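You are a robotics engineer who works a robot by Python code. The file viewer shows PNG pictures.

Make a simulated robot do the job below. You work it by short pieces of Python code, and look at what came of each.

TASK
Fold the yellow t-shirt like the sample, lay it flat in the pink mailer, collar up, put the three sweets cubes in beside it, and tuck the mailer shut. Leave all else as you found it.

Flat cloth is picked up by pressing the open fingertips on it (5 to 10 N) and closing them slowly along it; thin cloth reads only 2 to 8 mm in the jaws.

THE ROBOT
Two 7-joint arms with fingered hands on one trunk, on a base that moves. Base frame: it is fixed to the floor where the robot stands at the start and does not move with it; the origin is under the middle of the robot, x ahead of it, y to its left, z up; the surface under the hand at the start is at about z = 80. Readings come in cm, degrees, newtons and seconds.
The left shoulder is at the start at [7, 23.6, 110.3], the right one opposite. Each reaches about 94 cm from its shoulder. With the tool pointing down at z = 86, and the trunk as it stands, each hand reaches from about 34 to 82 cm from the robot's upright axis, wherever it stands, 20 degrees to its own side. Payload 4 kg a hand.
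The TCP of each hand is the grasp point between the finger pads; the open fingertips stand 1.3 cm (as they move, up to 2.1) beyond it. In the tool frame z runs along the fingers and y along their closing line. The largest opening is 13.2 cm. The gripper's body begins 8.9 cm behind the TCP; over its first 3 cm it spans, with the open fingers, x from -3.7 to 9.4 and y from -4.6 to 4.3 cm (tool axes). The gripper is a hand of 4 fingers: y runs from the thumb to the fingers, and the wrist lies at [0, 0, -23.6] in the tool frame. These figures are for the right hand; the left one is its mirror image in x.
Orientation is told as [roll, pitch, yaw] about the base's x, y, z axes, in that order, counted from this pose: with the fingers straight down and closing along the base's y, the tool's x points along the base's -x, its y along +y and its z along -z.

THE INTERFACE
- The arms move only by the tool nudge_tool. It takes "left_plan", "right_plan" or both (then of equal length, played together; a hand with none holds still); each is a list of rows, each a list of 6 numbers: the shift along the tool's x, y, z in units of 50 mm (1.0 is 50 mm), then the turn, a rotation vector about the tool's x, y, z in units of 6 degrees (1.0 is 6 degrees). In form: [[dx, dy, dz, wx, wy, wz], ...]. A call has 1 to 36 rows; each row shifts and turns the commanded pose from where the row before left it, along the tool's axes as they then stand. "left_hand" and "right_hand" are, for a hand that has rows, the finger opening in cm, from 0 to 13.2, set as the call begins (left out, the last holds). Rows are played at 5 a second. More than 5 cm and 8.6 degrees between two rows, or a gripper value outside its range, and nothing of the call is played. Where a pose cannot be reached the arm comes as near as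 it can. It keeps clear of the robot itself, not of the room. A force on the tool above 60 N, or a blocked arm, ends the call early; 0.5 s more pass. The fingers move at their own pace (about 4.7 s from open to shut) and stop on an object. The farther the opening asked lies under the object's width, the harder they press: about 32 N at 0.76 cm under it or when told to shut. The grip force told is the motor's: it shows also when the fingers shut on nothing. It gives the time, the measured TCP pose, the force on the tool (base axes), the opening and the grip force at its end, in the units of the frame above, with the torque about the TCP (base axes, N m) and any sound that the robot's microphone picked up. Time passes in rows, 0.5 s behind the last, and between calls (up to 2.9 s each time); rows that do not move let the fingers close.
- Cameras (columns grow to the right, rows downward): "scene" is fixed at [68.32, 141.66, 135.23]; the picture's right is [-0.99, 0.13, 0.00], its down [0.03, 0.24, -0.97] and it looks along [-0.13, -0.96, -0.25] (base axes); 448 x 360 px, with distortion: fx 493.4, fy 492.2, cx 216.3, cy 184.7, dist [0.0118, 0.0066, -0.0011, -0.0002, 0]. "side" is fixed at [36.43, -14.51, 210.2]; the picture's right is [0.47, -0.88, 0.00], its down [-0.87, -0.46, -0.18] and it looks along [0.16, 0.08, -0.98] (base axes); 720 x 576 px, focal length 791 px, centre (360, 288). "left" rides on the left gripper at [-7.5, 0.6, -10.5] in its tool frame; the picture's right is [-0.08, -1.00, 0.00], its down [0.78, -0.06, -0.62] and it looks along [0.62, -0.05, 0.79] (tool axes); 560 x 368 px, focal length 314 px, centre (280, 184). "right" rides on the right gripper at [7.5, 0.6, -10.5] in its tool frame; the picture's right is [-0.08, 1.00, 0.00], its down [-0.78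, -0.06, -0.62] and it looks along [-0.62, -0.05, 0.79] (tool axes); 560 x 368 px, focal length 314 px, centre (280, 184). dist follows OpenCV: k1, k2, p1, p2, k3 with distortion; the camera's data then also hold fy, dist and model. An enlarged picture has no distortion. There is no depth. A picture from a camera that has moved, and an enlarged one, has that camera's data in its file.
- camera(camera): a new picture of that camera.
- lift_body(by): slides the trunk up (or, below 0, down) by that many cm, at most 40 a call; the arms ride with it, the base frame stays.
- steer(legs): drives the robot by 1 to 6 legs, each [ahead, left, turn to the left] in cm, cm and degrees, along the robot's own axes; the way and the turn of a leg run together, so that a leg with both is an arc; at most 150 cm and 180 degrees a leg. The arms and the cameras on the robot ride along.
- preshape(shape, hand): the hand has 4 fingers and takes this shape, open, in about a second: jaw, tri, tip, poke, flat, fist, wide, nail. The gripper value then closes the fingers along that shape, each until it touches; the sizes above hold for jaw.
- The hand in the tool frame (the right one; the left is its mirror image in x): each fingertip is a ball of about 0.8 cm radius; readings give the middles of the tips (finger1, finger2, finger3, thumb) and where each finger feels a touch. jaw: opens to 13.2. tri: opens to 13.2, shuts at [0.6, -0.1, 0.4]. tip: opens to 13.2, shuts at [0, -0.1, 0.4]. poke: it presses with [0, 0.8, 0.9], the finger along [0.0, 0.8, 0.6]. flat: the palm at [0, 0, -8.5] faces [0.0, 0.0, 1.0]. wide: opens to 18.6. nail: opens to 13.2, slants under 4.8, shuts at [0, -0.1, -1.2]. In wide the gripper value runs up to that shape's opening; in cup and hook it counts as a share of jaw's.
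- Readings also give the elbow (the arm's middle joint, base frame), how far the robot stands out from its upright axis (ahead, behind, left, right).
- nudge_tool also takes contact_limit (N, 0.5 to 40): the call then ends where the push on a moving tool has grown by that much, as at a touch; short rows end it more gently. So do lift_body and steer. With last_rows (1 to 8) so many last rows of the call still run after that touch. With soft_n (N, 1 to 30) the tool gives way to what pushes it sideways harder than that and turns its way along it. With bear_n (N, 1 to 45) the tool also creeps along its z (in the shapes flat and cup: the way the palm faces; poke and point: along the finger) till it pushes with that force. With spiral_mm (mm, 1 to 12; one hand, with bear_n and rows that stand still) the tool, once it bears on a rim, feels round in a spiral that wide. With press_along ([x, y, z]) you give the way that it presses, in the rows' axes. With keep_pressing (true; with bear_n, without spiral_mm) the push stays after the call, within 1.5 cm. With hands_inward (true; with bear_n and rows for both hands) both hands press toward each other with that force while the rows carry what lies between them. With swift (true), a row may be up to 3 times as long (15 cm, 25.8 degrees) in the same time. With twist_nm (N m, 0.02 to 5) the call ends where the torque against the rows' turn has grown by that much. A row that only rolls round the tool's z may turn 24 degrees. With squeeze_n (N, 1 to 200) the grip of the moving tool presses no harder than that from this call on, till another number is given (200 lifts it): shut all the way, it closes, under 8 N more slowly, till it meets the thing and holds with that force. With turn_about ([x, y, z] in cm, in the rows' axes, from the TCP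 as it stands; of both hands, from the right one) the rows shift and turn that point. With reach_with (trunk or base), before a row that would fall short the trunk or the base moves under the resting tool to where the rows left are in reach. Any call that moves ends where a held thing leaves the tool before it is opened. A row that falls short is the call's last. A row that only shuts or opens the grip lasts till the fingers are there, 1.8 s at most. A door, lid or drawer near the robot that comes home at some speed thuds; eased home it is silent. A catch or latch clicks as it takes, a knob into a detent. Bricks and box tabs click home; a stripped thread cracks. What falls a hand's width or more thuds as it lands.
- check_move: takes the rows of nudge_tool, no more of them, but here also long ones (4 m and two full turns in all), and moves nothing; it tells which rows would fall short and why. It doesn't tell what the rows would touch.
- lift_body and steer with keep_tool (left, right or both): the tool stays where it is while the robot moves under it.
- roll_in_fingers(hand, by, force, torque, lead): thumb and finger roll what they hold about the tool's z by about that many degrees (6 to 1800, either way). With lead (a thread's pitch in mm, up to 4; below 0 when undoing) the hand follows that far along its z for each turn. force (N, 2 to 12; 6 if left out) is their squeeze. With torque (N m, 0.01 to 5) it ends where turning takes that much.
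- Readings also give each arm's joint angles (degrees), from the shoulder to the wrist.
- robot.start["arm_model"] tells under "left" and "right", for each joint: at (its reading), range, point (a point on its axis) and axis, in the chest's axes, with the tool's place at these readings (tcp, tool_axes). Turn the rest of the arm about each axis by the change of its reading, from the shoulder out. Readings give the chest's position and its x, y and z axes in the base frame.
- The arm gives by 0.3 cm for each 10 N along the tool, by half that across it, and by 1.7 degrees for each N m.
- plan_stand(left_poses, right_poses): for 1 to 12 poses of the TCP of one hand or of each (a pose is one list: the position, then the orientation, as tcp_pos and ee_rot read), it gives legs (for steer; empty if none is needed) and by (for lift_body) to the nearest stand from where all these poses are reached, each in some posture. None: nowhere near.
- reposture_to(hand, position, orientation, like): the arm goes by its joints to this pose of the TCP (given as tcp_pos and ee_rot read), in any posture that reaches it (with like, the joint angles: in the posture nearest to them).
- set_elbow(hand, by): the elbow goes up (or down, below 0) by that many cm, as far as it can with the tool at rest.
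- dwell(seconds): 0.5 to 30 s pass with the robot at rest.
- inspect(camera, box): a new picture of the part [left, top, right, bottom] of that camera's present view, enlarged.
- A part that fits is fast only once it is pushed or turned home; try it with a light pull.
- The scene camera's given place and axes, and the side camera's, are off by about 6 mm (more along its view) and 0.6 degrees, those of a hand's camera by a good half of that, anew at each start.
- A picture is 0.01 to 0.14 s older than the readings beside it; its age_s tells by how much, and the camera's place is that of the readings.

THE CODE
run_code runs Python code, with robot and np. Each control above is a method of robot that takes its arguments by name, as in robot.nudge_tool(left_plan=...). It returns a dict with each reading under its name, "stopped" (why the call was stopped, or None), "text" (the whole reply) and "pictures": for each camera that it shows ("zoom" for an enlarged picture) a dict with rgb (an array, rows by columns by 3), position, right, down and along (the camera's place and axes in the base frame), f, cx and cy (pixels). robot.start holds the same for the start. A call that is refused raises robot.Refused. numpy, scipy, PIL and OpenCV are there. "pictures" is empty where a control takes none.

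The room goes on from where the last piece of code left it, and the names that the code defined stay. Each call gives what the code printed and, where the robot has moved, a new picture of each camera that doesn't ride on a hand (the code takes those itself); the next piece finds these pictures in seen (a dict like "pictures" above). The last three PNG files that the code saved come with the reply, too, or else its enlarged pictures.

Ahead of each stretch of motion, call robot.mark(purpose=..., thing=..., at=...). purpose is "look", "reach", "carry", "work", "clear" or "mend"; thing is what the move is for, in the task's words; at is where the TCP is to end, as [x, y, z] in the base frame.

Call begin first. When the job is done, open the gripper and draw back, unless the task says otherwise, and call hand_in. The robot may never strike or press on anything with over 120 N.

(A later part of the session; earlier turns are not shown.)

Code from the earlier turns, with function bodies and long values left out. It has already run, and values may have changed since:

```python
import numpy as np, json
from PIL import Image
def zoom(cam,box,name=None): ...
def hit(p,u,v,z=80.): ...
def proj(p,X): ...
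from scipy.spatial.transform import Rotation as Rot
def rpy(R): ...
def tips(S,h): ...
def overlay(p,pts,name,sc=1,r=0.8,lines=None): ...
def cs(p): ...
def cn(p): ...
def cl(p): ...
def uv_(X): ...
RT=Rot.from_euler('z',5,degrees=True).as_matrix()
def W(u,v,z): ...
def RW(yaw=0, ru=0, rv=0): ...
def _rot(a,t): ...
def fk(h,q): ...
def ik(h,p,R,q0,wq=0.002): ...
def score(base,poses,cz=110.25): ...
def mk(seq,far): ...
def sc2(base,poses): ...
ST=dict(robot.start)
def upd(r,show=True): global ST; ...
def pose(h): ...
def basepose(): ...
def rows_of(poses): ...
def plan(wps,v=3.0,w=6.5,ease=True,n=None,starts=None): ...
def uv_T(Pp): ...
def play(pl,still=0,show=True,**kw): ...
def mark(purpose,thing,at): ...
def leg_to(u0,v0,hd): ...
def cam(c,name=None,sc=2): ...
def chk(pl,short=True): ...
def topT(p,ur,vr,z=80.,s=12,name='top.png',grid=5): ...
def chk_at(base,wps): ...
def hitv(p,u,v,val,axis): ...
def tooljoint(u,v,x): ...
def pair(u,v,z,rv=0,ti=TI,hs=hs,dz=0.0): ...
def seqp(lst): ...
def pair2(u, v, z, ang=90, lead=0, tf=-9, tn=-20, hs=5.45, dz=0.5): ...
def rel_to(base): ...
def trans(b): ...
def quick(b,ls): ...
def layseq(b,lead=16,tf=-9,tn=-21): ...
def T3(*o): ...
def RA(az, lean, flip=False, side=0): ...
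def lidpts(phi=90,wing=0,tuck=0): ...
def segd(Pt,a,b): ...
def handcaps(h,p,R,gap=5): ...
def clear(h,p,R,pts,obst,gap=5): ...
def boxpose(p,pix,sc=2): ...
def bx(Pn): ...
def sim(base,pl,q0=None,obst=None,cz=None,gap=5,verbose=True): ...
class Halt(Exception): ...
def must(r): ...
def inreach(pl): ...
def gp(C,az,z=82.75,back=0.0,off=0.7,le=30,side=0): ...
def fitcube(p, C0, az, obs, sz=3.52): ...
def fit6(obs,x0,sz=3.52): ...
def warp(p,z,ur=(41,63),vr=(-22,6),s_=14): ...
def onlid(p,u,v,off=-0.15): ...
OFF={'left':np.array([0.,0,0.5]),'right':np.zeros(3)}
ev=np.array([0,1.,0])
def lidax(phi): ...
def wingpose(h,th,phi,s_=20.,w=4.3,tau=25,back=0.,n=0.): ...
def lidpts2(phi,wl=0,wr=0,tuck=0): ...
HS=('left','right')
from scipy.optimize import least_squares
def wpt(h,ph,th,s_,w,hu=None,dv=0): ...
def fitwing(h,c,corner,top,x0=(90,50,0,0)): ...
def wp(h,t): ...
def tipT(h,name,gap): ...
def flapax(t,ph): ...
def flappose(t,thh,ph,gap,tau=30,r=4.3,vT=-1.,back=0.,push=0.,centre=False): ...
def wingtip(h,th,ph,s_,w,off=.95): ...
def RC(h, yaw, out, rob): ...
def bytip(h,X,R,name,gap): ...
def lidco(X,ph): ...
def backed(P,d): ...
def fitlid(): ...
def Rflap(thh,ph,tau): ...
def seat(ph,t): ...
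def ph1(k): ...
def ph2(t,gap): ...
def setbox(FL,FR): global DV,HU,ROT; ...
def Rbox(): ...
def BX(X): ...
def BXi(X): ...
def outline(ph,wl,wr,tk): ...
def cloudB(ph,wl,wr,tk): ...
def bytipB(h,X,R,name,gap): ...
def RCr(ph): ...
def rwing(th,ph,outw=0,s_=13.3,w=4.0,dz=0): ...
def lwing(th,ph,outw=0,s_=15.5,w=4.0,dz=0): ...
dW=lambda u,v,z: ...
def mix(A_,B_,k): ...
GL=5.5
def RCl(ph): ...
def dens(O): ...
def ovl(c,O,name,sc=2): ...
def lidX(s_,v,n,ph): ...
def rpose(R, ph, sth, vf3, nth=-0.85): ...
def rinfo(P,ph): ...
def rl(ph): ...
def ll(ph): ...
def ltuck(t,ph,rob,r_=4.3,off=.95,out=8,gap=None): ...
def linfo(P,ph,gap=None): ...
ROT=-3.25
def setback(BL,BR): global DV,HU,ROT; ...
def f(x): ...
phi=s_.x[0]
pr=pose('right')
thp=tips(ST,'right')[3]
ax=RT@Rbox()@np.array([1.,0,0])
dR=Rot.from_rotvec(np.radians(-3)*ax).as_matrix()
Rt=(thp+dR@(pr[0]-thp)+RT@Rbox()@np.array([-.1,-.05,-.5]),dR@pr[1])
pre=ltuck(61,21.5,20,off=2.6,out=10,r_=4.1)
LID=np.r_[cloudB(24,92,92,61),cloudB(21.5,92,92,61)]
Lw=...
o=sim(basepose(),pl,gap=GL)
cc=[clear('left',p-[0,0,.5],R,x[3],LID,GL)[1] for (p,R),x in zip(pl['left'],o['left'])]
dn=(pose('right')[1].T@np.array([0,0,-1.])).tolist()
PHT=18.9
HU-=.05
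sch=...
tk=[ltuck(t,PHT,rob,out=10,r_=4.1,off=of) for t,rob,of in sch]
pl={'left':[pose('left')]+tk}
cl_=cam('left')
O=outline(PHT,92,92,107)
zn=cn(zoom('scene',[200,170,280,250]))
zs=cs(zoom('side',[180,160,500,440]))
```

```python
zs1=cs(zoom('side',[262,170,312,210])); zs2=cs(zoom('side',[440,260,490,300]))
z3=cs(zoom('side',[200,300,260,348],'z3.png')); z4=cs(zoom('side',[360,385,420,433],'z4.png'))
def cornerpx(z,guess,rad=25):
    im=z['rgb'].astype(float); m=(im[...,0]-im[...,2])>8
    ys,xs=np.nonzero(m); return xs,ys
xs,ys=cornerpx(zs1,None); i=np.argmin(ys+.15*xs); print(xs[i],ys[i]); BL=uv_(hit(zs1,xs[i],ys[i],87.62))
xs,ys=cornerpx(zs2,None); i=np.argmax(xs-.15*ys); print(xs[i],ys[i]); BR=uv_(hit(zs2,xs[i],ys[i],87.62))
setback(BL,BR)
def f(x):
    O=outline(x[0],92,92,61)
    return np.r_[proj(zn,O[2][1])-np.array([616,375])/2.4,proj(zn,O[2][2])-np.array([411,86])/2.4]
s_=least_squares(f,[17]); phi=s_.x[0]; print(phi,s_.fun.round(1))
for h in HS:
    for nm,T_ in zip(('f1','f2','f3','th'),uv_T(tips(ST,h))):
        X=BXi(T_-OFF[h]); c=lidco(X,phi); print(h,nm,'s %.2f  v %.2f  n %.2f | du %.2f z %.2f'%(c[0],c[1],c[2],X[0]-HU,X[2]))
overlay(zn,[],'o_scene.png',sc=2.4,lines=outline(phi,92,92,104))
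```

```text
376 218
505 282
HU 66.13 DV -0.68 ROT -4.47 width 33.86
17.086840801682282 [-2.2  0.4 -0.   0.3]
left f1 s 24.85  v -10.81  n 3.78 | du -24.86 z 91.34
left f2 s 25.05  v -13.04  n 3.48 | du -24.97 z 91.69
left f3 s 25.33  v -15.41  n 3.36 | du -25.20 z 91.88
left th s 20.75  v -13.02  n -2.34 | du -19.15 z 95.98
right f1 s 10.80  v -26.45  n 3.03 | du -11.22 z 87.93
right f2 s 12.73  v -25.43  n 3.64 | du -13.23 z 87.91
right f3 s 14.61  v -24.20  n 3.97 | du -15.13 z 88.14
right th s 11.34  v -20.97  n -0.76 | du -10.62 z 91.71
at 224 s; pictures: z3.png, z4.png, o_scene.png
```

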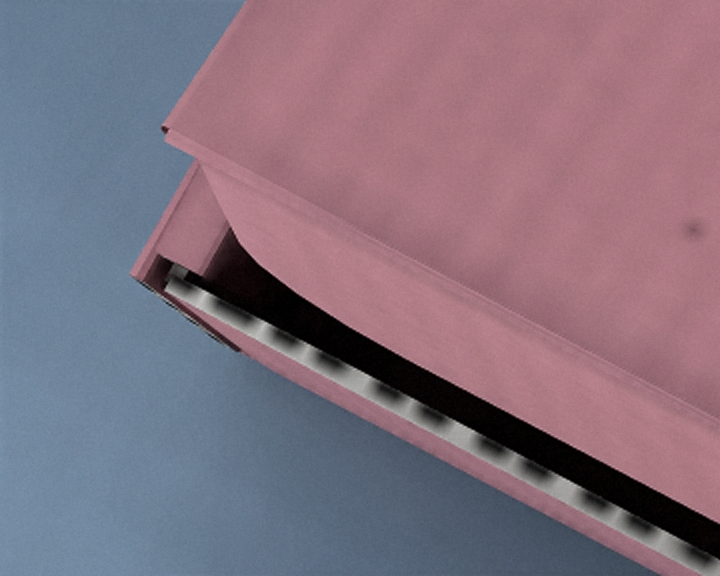

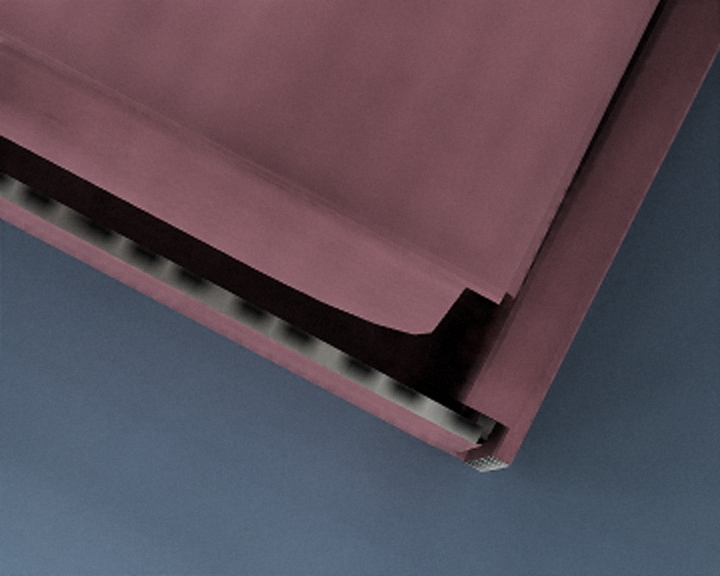

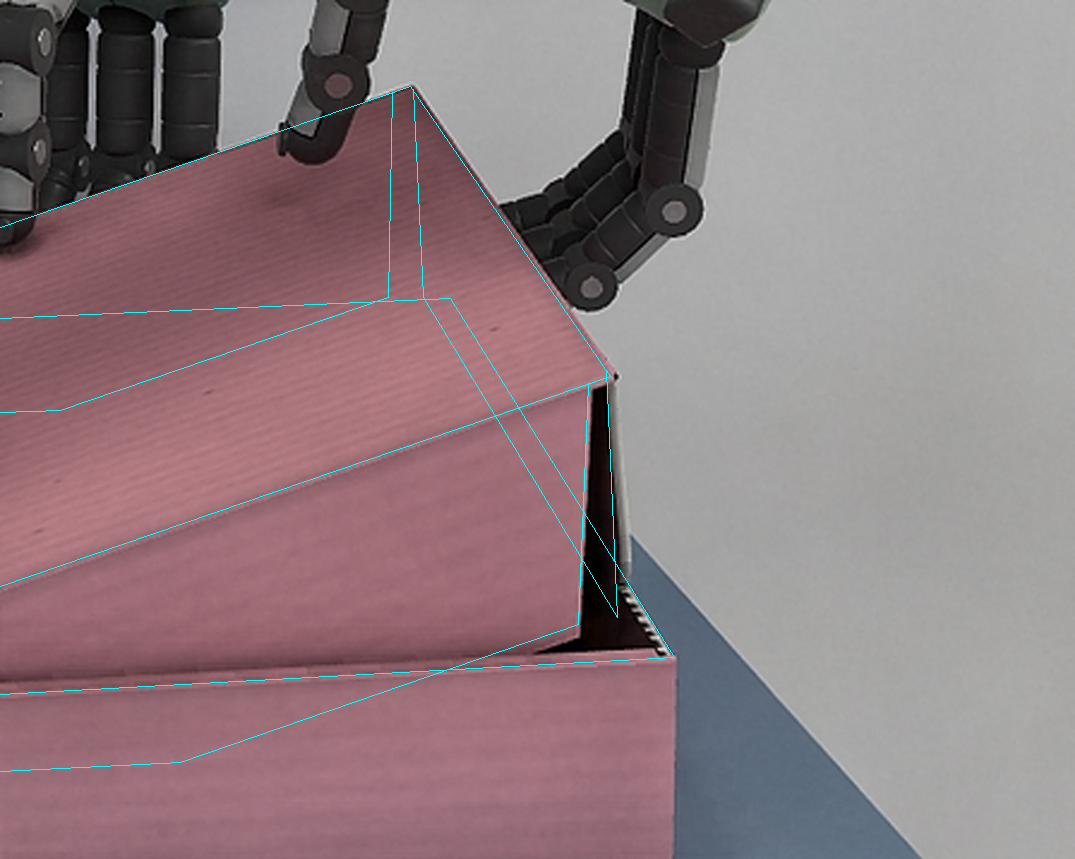

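```python
pl_=pose('left'); f2p=tips(ST,'left')[1]; axv=RT@Rbox()@ev; axu=RT@Rbox()@np.array([1.,0,0])
def down1(k):
    dR=Rot.from_rotvec(np.radians(10*k)*axv).as_matrix()
    return (f2p+dR@(pl_[0]-f2p)+np.array([0,0,-2.3*k])-.12*k*axu,dR@pl_[1])
P=down1(1); print(rpy(RT.T@P[1]),linfo(P,11.6))
pl={'left':[pl_]+[down1(k) for k in(.08,.24,.42,.6,.78,.92,1)]}; inreach(pl)
r=must(play(pl,contact_limit=8))
cl_=cam('left','l.png')
zn=cn(zoom('scene',[200,170,280,250])); overlay(zn,[],'o_scene.png',sc=2.4,lines=outline(11.6,92,92,100))
zs=cs(zoom('side',[190,280,430,440],'z3.png'))
```

```text
[-25.82   8.87  81.89] {'f1': [24.7, -10.8, 3.7], 'f3': [25.1, -15.4, 3.0], 'th': [19.2, -13.0, -1.1]}
check: ['every row is in reach']
t 225.7 stopped: None
  left uvz [ 43.82 -11.97  91.87] rpyT [-26.    9.   82.1] F [-4.8  0.9  2.8] gap 5.5 grip 0.1 q [ 108   -7 -117  112  -56  -21   20] elb [ 39.  16. 136.]
  right uvz [ 52.87 -23.11  90.19] rpyT [-35.   -1.2 146.9] F [ 0.6 -3.1 11.8] gap 4.52 grip 0.1 q [ 100   65 -124  112  -32    4 -102] elb [ 23. -54. 128.]
   ['left_touch: [[-2.24, 3.0, 0.84], [0.0, 2.88, 0.78], -, -]', 'right_still pressing with: 12', 'right_touch: [-, [-0.32, 3.27, 1.52], [-2.28, 3.2, 1.16], -]', "left joints allow a turn about the tool's z of: [120.0, -160.0]", 'stops so far: 2']
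at 226 s; pictures: scene, side, l.png, o_scene.png, z3.png
```

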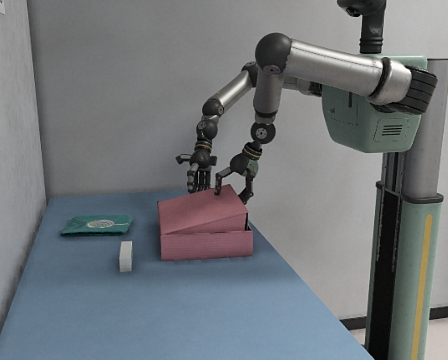

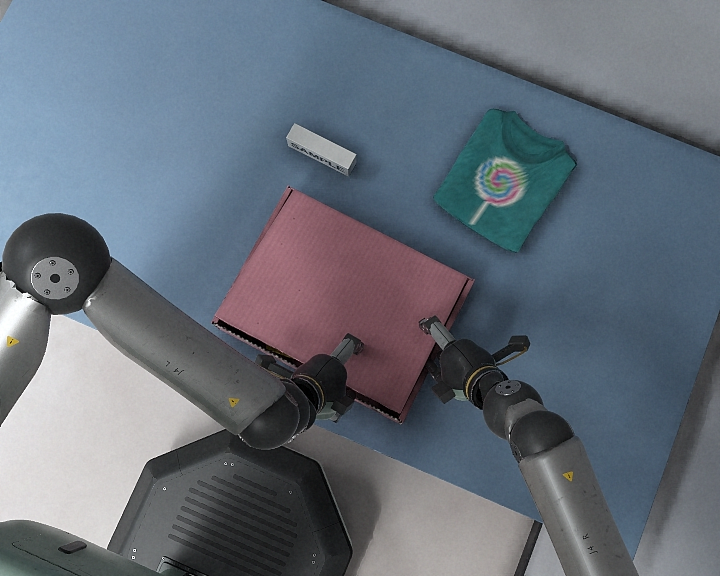

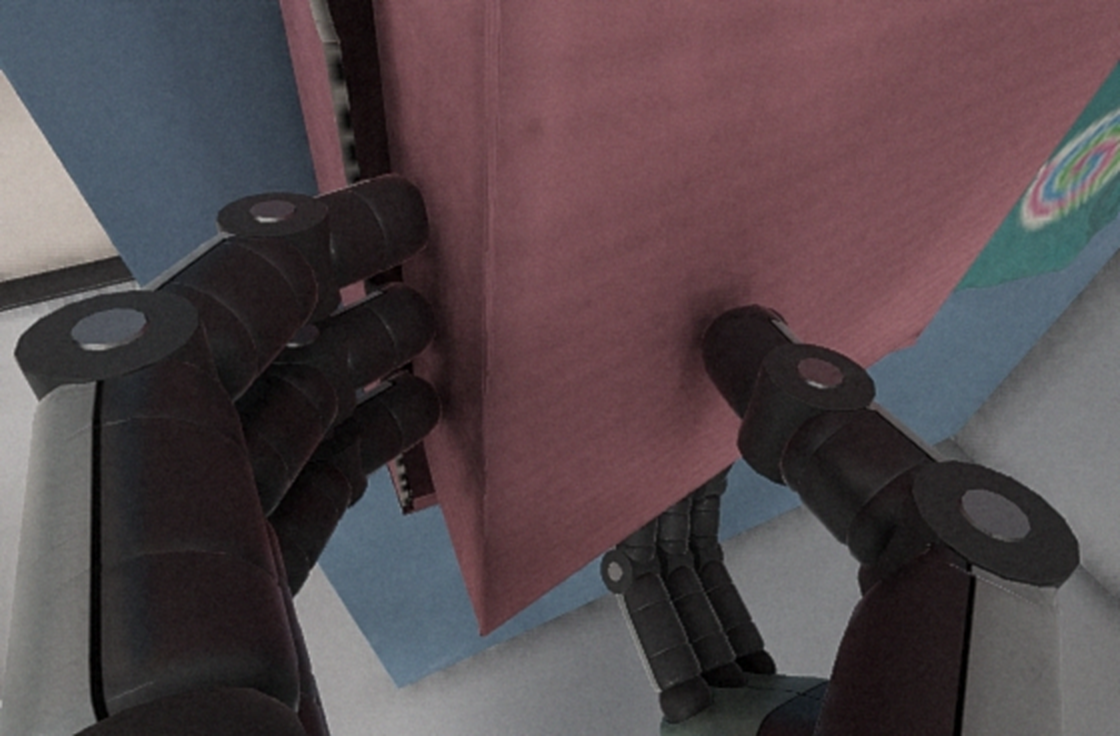

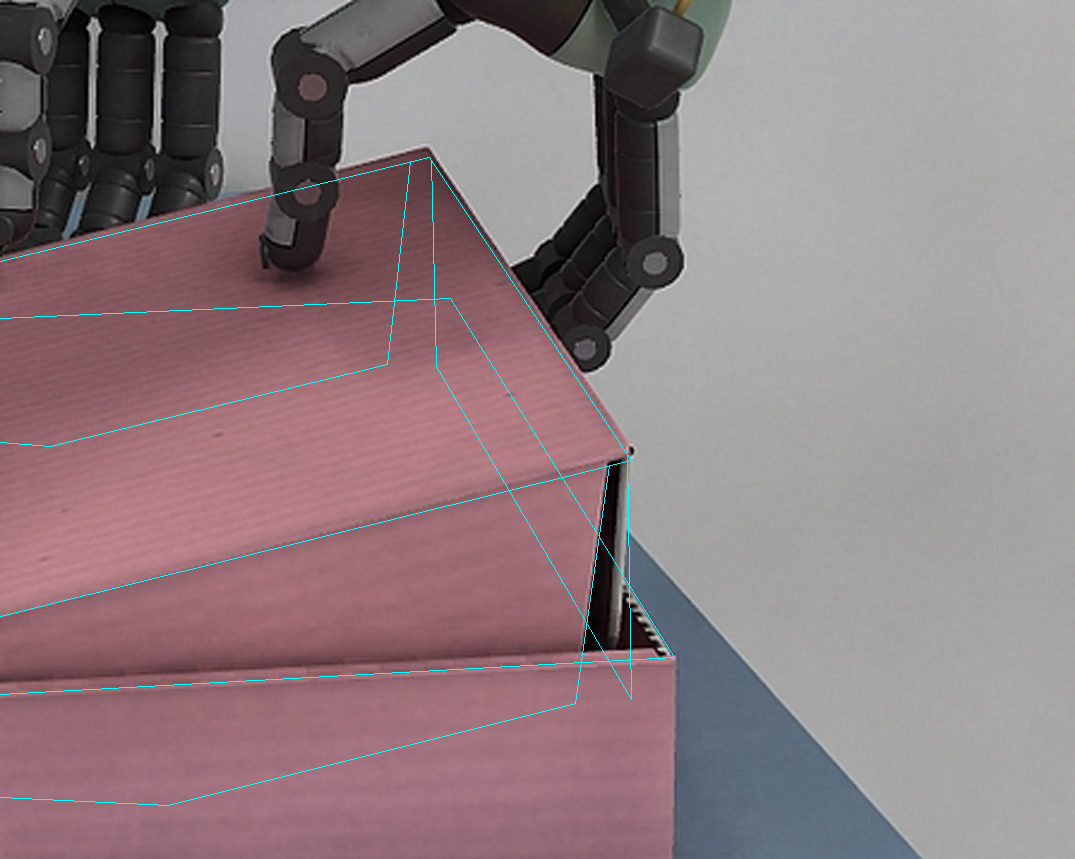

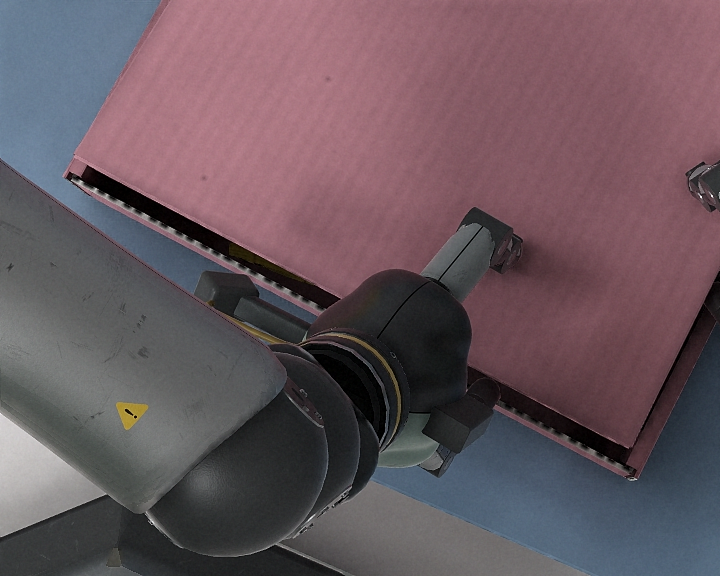

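```python
z5=zoom('side',[255,335,305,375],'z5.png')
phi=12.0
thX=lidco(BXi(uv_(tips(ST,'left')[3])-OFF['left']),phi); print(thX)
G2=7.5
def lpress(ph,rob,gap,n=-.85): return bytipB('left',lidX(thX[0],thX[1],n,ph),RC('left',90,10,rob),'th',gap)
s2=[(11.7,24.5,6.3),(11.2,22,7.0),(10.6,19,7.5),(9.9,16.5,7.5),(9.2,15,7.5),(8.6,14,7.5)]
P2=[lpress(*a) for a in s2]
for a,P in zip(s2+[(4,14,7.5),(0,14,7.5)],P2+[lpress(4,14,7.5),lpress(0,14,7.5)]):
    X=BXi(uv_(P[0]+P[1]@tipT('left','f1',a[2]))-OFF['left']); print(a,uv_(P[0]).round(1),'f1 du %.2f z %.2f clr %.2f'%(X[0]-HU,X[2],np.hypot(X[0]-HU+25.15,max(X[2]-87.6,0))-.95))
print(uv_(pose('left')[0]))
inreach({'left':[pose('left')]+P2+[lpress(p,14,G2) for p in(6,3,0,-1)]})
mark('work','lid of the pink mailer',lpress(0,14,G2)[0])
r=must(play({'left':[pose('left')]+P2},left_hand=G2,contact_limit=14))
cl_=cam('left','l.png')
zn=cn(zoom('scene',[200,170,280,250])); overlay(zn,[],'o_scene.png',sc=2.4,lines=outline(8.6,92,92,94))
```

```text
[ 19.15 -13.04  -1.05]
(11.7, 24.5, 6.3) [ 43.3 -11.9  91.5] f1 du -25.70 z 88.60 clr 0.19
(11.2, 22, 7.0) [ 42.9 -11.9  91.4] f1 du -26.54 z 88.49 clr 0.70
(10.6, 19, 7.5) [ 42.5 -11.8  91.3] f1 du -27.25 z 88.55 clr 1.35
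(9.9, 16.5, 7.5) [ 42.4 -11.8  91.3] f1 du -27.44 z 88.70 clr 1.59
(9.2, 15, 7.5) [ 42.4 -11.8  91.2] f1 du -27.57 z 88.70 clr 1.70
(8.6, 14, 7.5) [ 42.3 -11.8  91.1] f1 du -27.66 z 88.65 clr 1.77
(4, 14, 7.5) [ 42.1 -11.8  89.6] f1 du -27.89 z 87.13 clr 1.79
(0, 14, 7.5) [ 42.  -11.8  88.2] f1 du -28.00 z 85.80 clr 1.90
[ 43.82 -11.97  91.87]
check: ['every row is in reach']
t 227.4 stopped: None
  left uvz [ 42.64 -11.79  91.21] rpyT [-14.9   9.5  82.9] F [1.  0.  4.9] gap 7.64 grip 0.0 q [ 106   -3 -116  108  -54   -9   13] elb [ 39.  19. 135.]
  right uvz [ 52.89 -23.08  90.18] rpyT [-35.   -1.3 146.9] F [ 0.4 -1.9 11.6] gap 4.56 grip 0.2 q [ 100   65 -124  112  -32    4 -102] elb [ 23. -54. 128.]
   ['left_touch: [-, -, -, [-0.11, -4.63, 1.09]]', 'right_still pressing with: 12', 'right_touch: [-, [-0.2, 3.23, 1.51], [-2.26, 3.32, 1.08], -]', "left joints allow a turn about the tool's z of: [160.0, -170.0]", 'stops so far: 2']
at 227 s; pictures: scene, side, z5.png, l.png, o_scene.png
```

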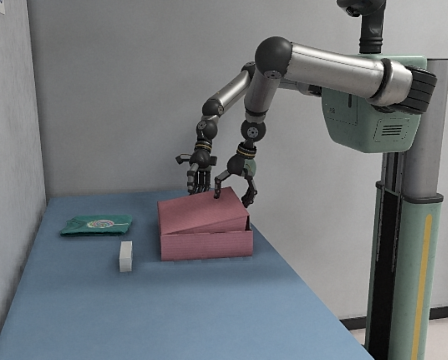

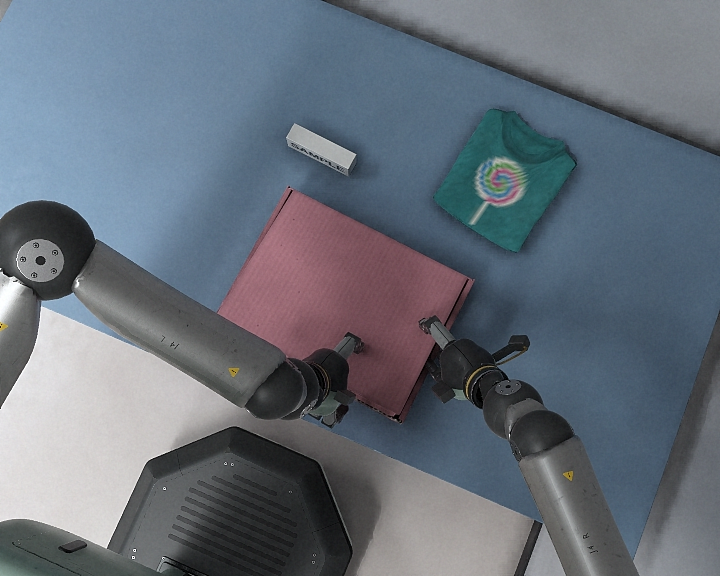

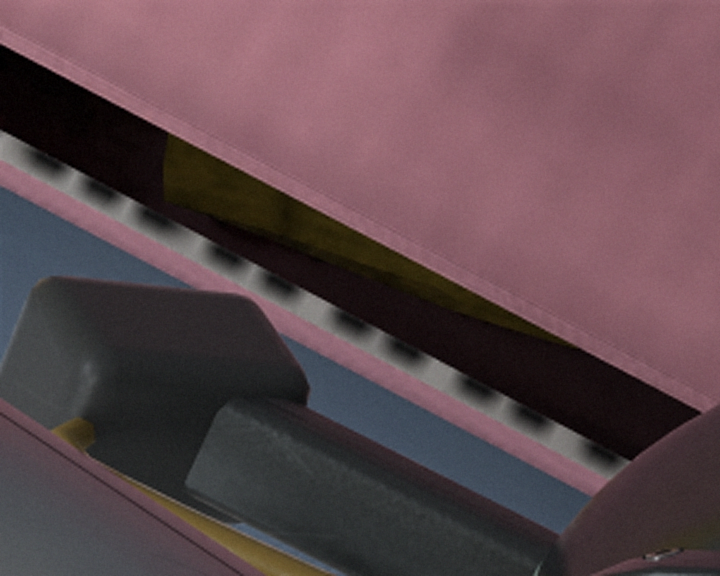

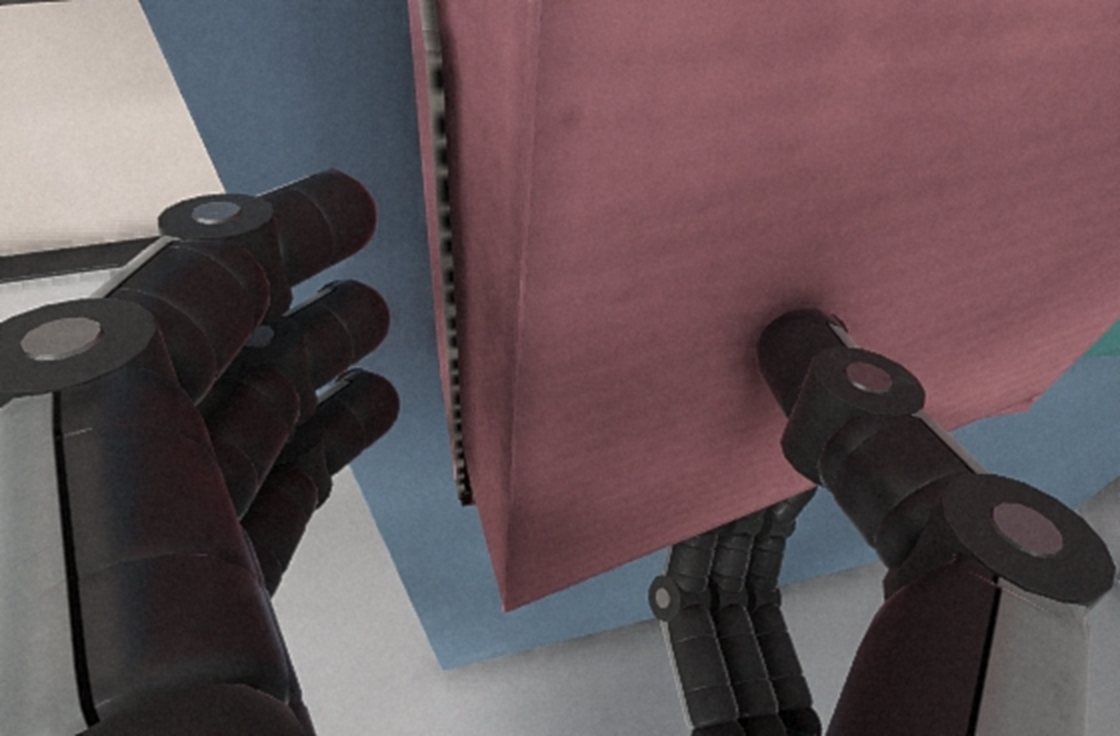

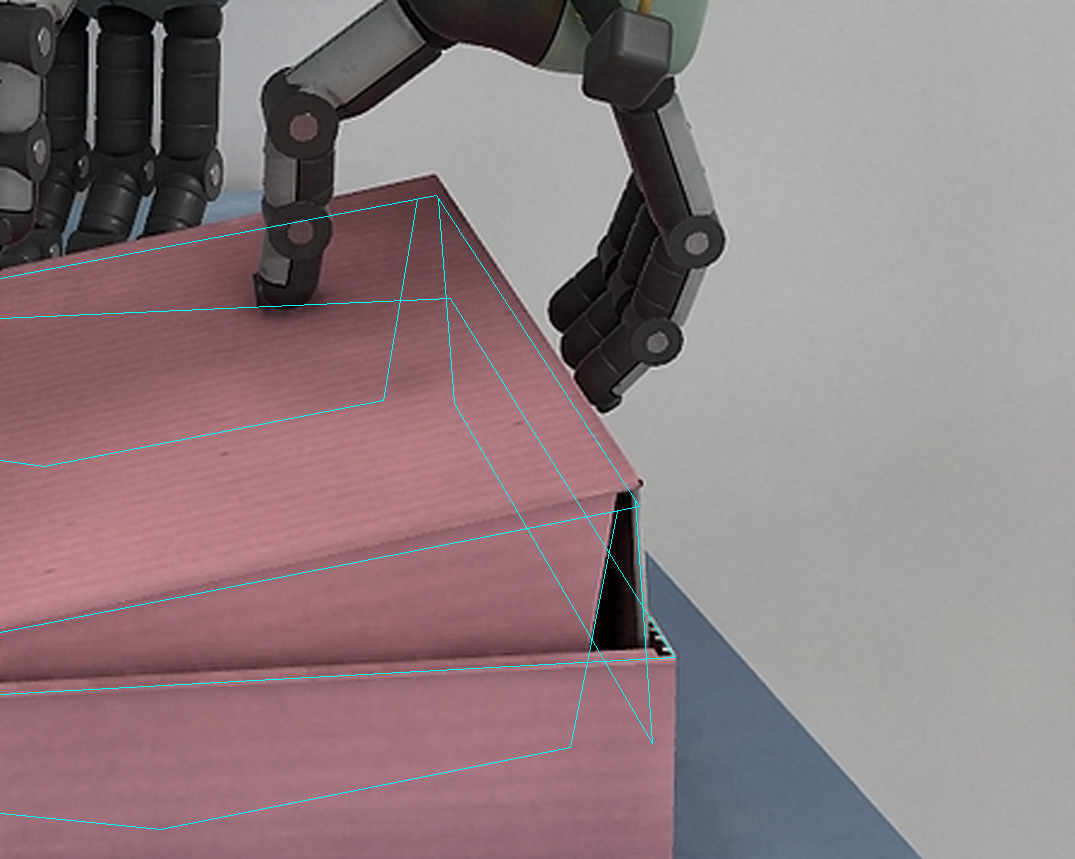

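```python
pr=pose('right'); bx=lambda u,v,z: RT@Rbox()@np.array([u,v,z])
phs=[8.2,7.6,6.8,5.8,4.7,3.6,2.5,1.4,.5,-.3,-1.0,-1.6]
ro=[(0,0,.35),(0,-.2,.8),(0,-.55,1.2),(0,-.9,1.6),(0,-1.1,2.05),(0,-1.25,2.5),(0,-1.35,3.0),(0,-1.45,3.5),(0,-1.5,4.0),(0,-1.5,4.4),(0,-1.5,4.7),(0,-1.5,4.9)]
pl={'left':[pose('left')]+[lpress(p,14,G2) for p in phs],'right':[pr]+[(pr[0]+bx(*o_),pr[1]) for o_ in ro]}
inreach(pl)
r=play(pl,contact_limit=12)
cl_=cam('left','l.png'); cr_=cam('right','r.png')
zn=cn(zoom('scene',[150,180,270,270])); overlay(zn,[],'o_scene.png',sc=2.4,lines=outline(0,90,90,90)[2:3])
```

```text
check: ['every row is in reach']
t 231.0 stopped: None
  left uvz [ 41.79 -11.82  87.69] rpyT [-14.4   9.8  83.1] F [-2.   1.2  6.3] gap 7.53 grip 0.1 q [ 102   -4 -118  107  -52  -12   13] elb [ 40.  18. 132.]
  right uvz [ 52.69 -24.41  94.67] rpyT [-35.2  -1.2 146.9] F [-0.  -0.2 -0.1] gap 4.56 grip 0.1 q [ 106   69 -121  114  -39    7 -101] elb [ 21. -55. 129.]
   ['left_touch: [-, -, -, [-0.56, -5.27, 1.25]]', "left joints allow a turn about the tool's z of: [140.0, -170.0]", "right joints allow a turn about the tool's z of: [270.0, -70.0]", 'stops so far: 2']
at 231 s; pictures: scene, side, l.png, r.png, o_scene.png
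```

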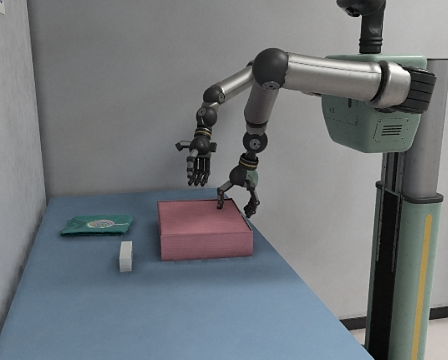

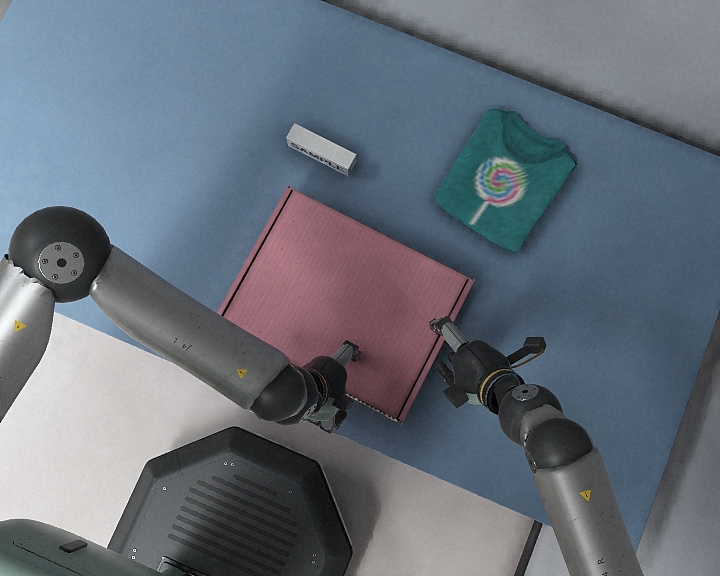

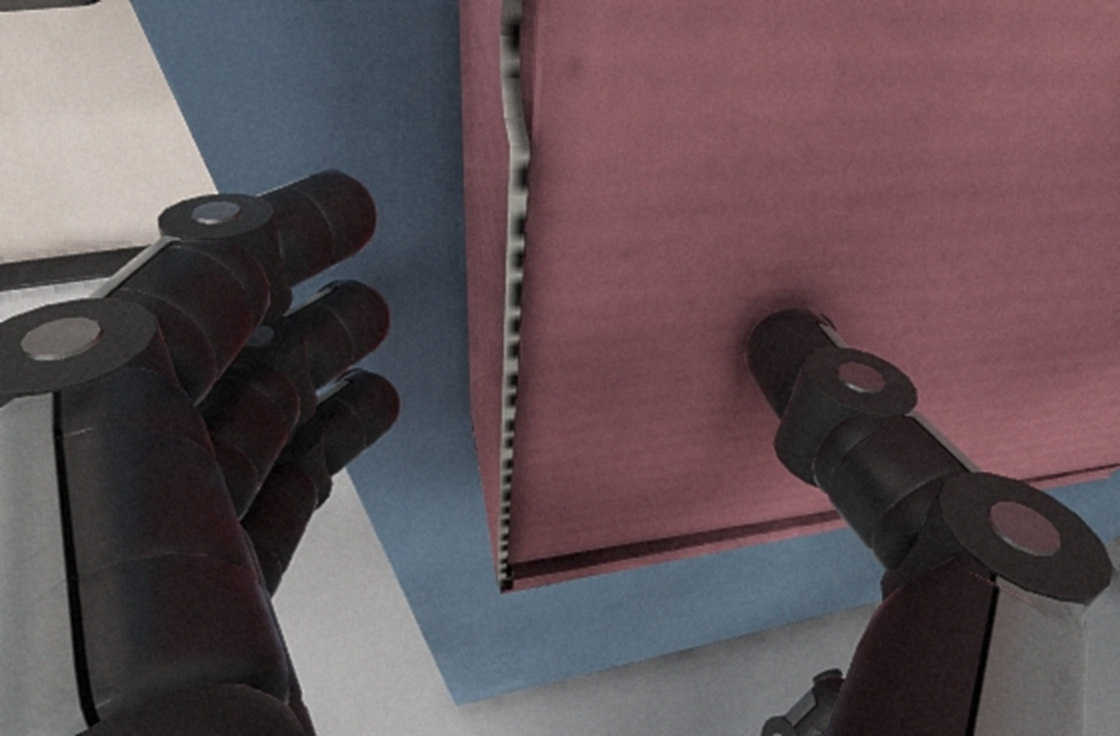

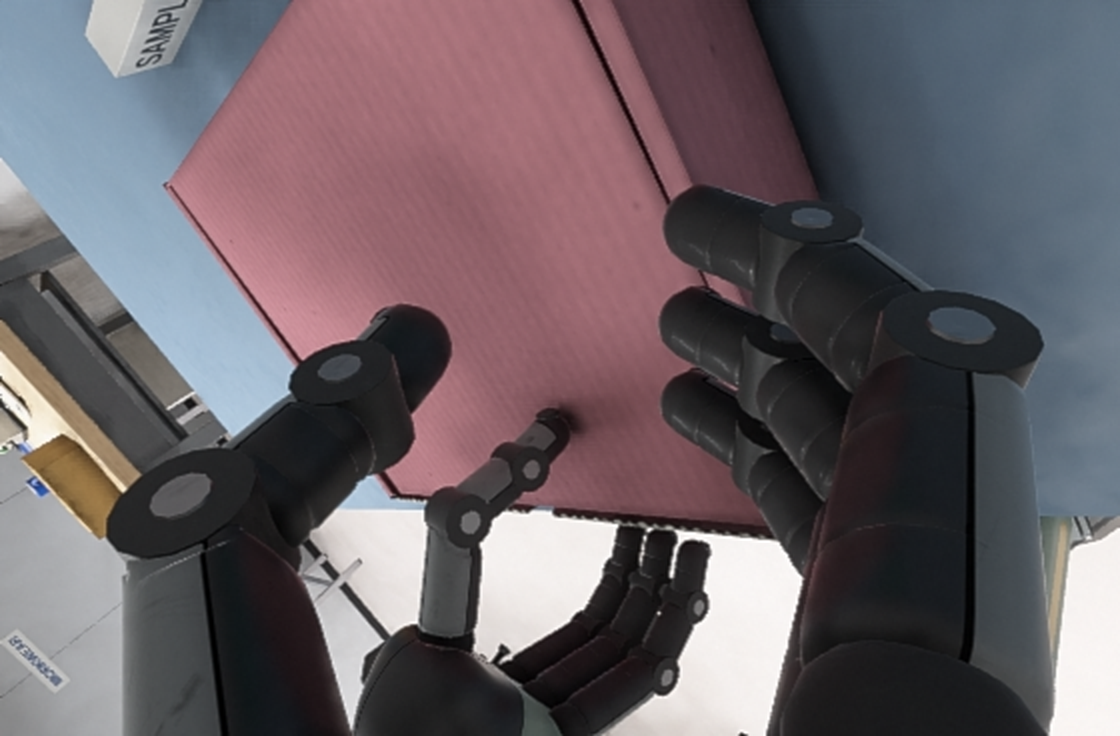

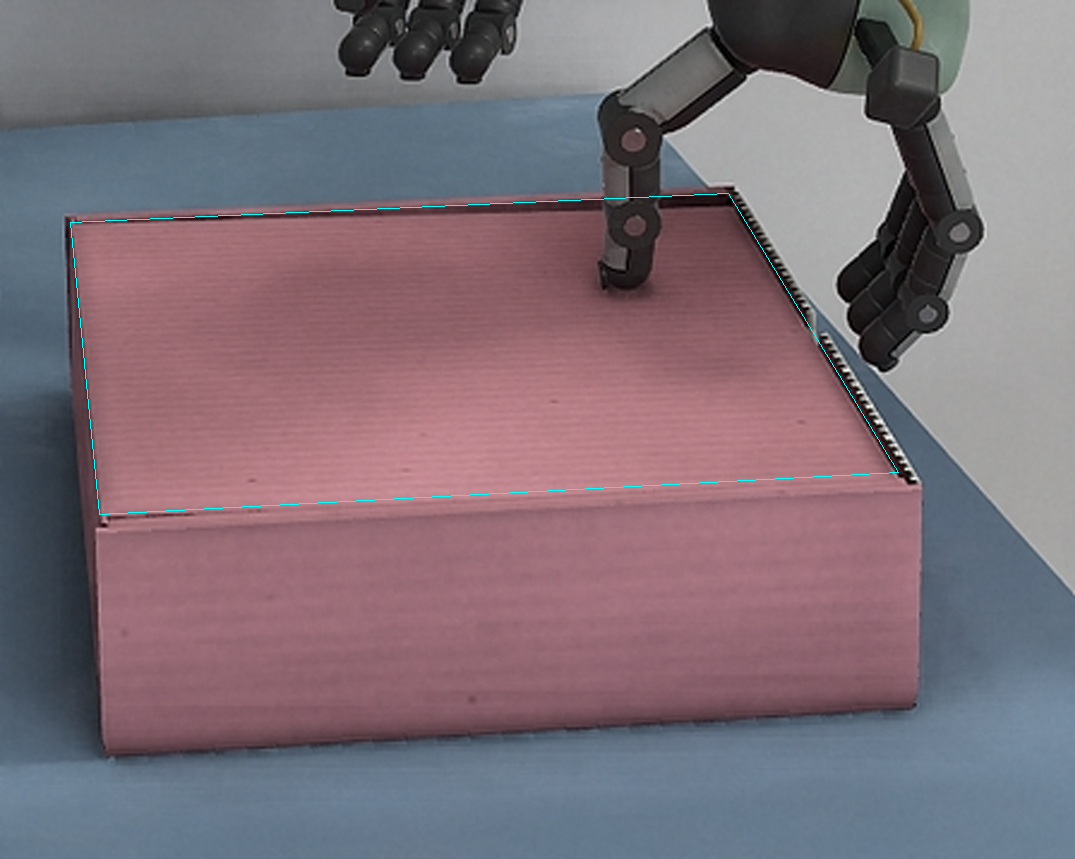

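```python
pl_=pose('left'); pr=pose('right')
Lw=[(pl_[0]+bx(0,0,2.2),pl_[1]),(pl_[0]+bx(-1.5,3,9),pl_[1]),(W(37.5,2.0,104.0),RC('left',90,12,12))]
Rw=[(pr[0]+bx(-.3,0,1.5),pr[1]),(pr[0]+bx(-3,0,6),mix(pr,(pr[0],RC('right',135,18,12)),.4)[1]),(W(44,-25,105),RC('right',135,18,12))]
pl=plan({'left':Lw,'right':Rw},v=2.4,w=5); inreach(pl); o=sim(basepose(),pl,gap=7.5,obst=cloudB(0,90,90,90))
assert min(x[3][3][1] for x in o['right'])>-58
mark('clear','pink mailer',Lw[-1][0])
r=must(play(pl,right_hand=7.5))
zn=cn(zoom('scene',[150,180,270,270],'z_scene.png')); zs=cs(zoom('side',[180,160,500,440],'z_side.png'))
cl_=cam('left','l.png')
```

```text
check: ['every row is in reach']
left maxerr 0.0 arm clr 18.1 hand clr 0.7 min elbow v 18 end q [ 122.   25. -106.  135.  -60.    3.   20.] elb [ 34.  35. 143.]
right maxerr 0.0 arm clr 24.6 hand clr 4.8 min elbow v -55 end q [ 124.   70. -114.  129.  -67.   13.  -75.] elb [ 18. -55. 134.]
t 234.5 stopped: None
  left uvz [ 37.7    2.11 103.88] rpyT [-11.6  11.7  87.4] F [ 0.4  0.3 -0.2] gap 7.6 grip 0.1 q [ 122   25 -106  136  -60    4   20] elb [ 34.  35. 143.]
  right uvz [ 44.04 -25.05 104.9 ] rpyT [-21.3  -4.  137.8] F [ 0.1 -0.1  0.1] gap 7.41 grip 0.0 q [ 125   71 -114  130  -68   13  -75] elb [ 18. -56. 133.]
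   ["left joints allow a turn about the tool's z of: [190.0, -150.0]", "right joints allow a turn about the tool's z of: [240.0, -90.0]", 'stops so far: 2']
at 235 s; pictures: scene, side, z_scene.png, z_side.png, l.png
```

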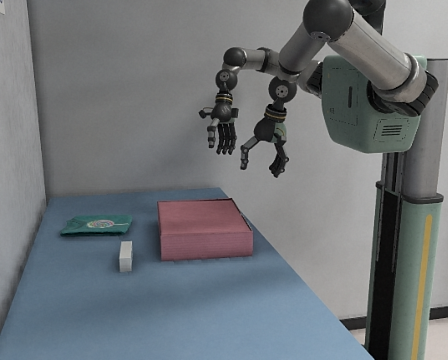

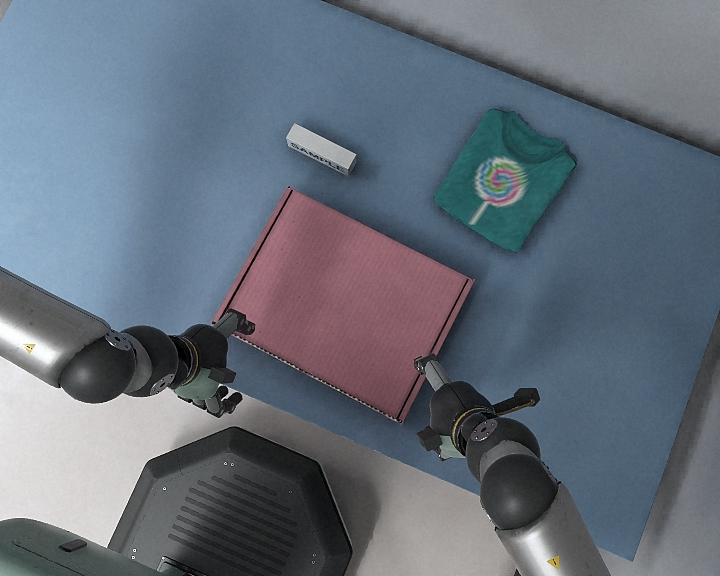

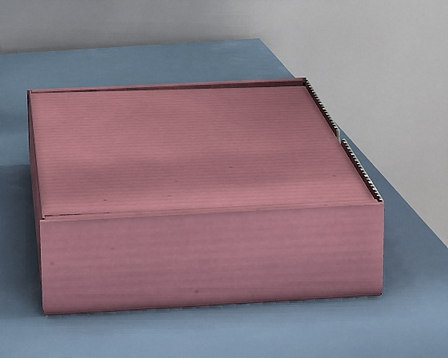

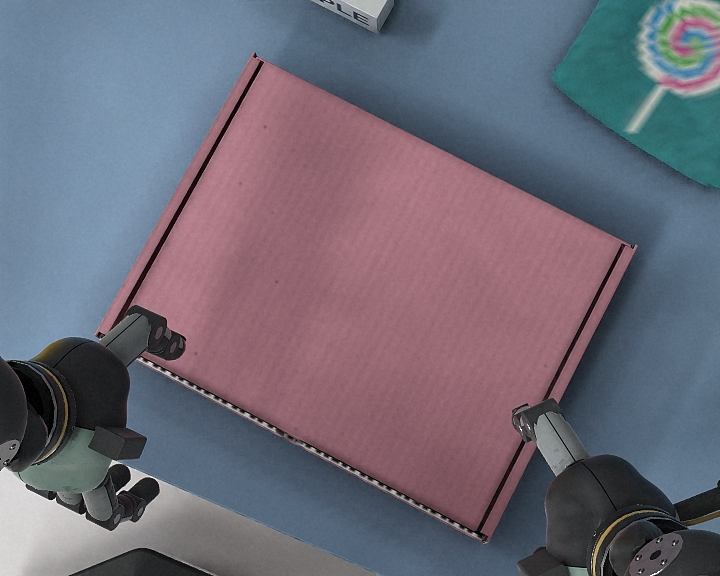

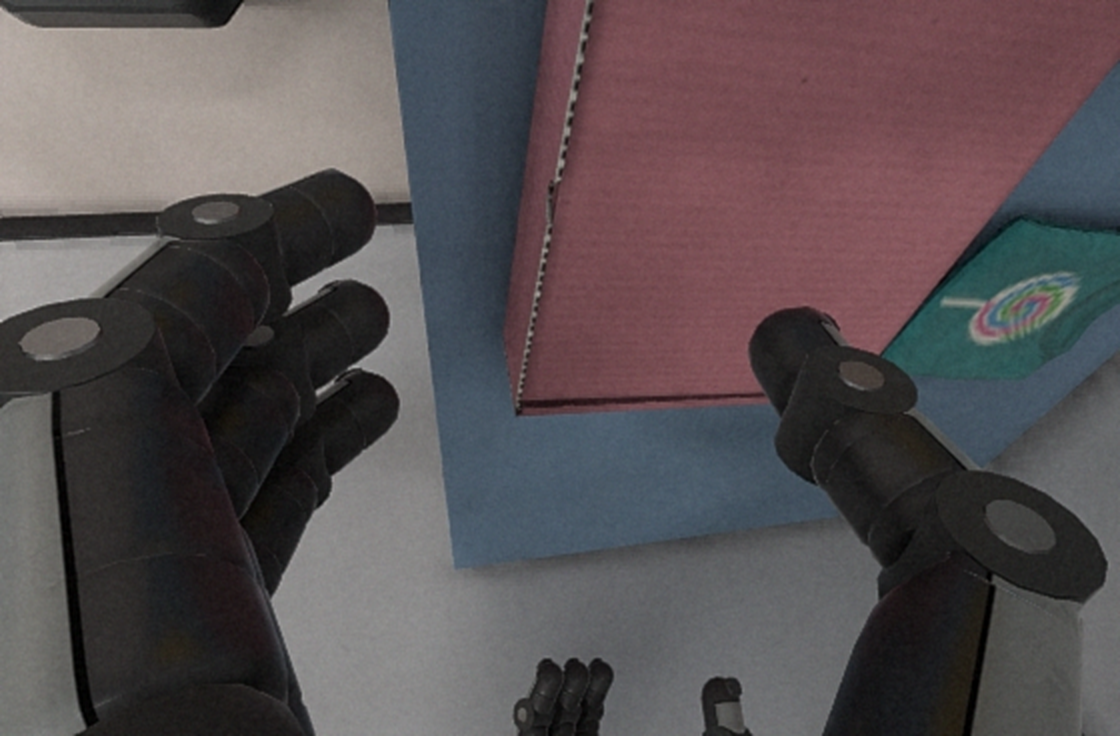

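```python
a0=zoom('scene',[215,190,262,240])['rgb']
r=upd(robot.dwell(seconds=6),False); print(r['text'].split('\n')[0],[l for l in r['text'].split('\n') if 'sound' in l or 'heard' in l])
a1=zoom('scene',[215,190,262,240])['rgb']
Image.fromarray(np.hstack([a0,a1])).save('creep.png'); print('mean diff',np.abs(a0.astype(float)-a1).mean())
s0=robot.start['pictures']['side']['rgb']; s1=robot.camera(camera='side')['pictures']['side']['rgb']
Image.fromarray(np.hstack([s0,s1])).save('cmp.png')
zs1=cs(zoom('side',[262,170,312,210])); zs2=cs(zoom('side',[440,260,490,300]))
xs,ys=cornerpx(zs1,None); i=np.argmin(ys+.15*xs); BL=uv_(hit(zs1,xs[i],ys[i],87.62))
xs,ys=cornerpx(zs2,None); i=np.argmax(xs-.15*ys); BR=uv_(hit(zs2,xs[i],ys[i],87.62)); setback(BL,BR)
c=BX([HU-12.63,-7.675,0]); print('mailer centre moved',(c[:2]-[52.415,-8.18]).round(1),'turned',round(ROT,1))
```

```text
t: 240.5 []
mean diff 1.1718251197126897
HU 66.14 DV -0.68 ROT -4.45 width 33.85
mailer centre moved [1.1 0.8] turned -4.4
at 241 s; pictures: scene, side, creep.png, cmp.png
```

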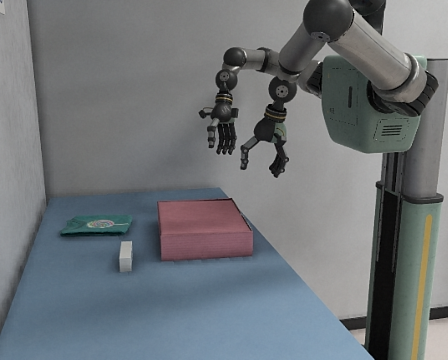

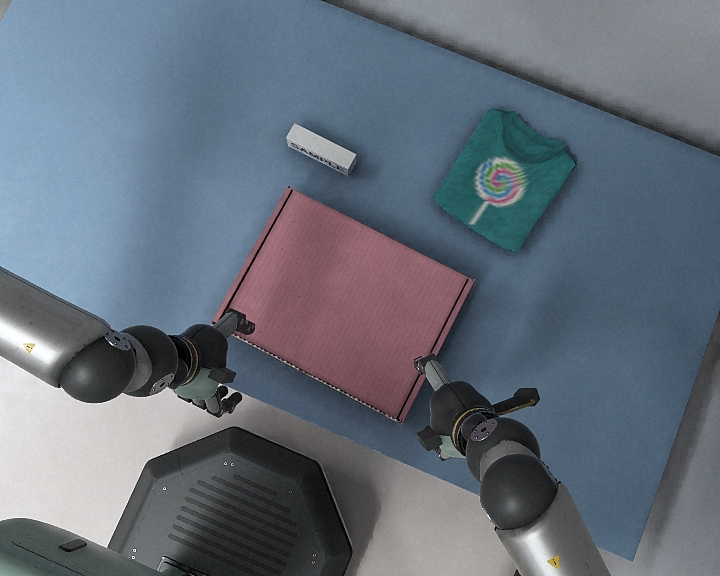

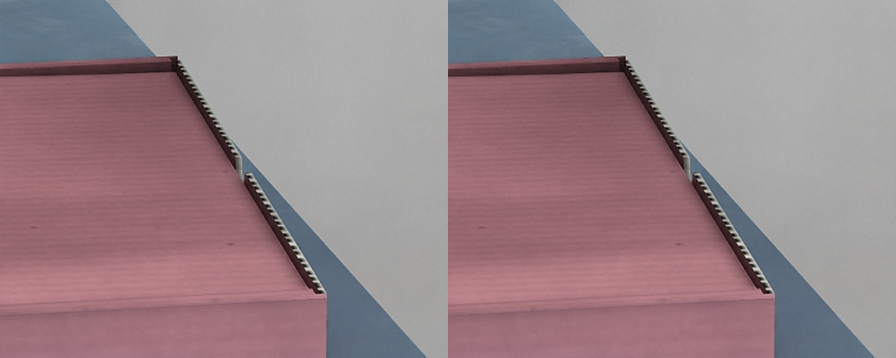

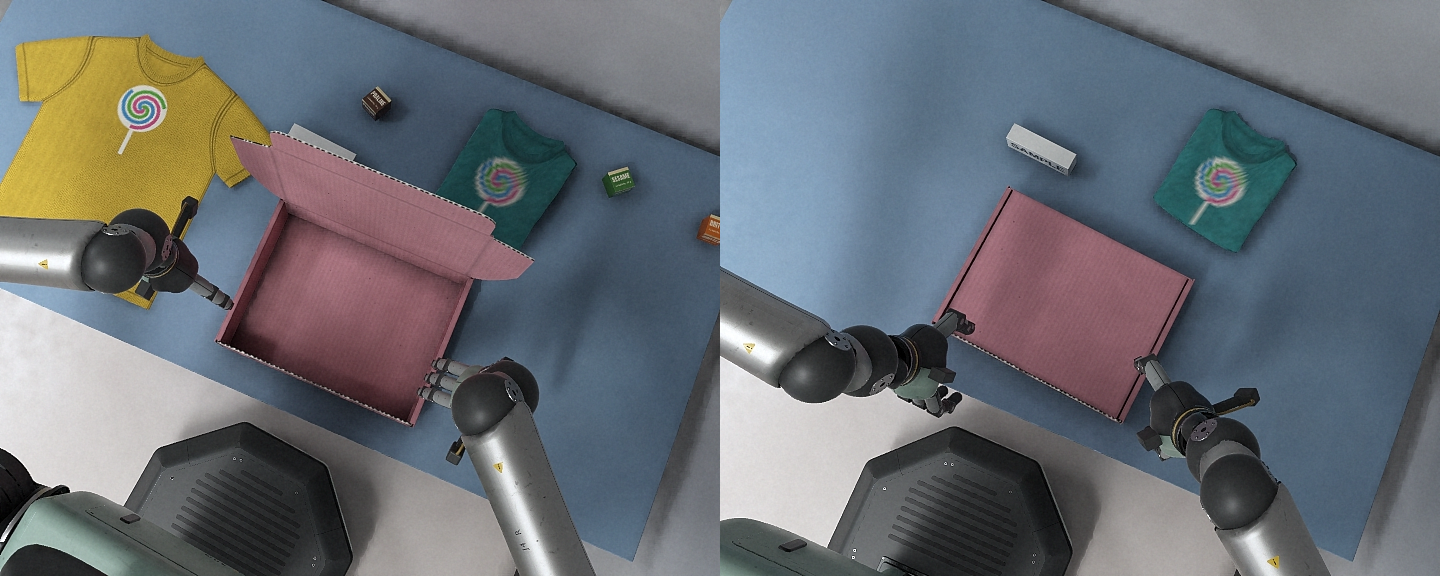

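Request:
hand_in()

```text
Handed in.
```

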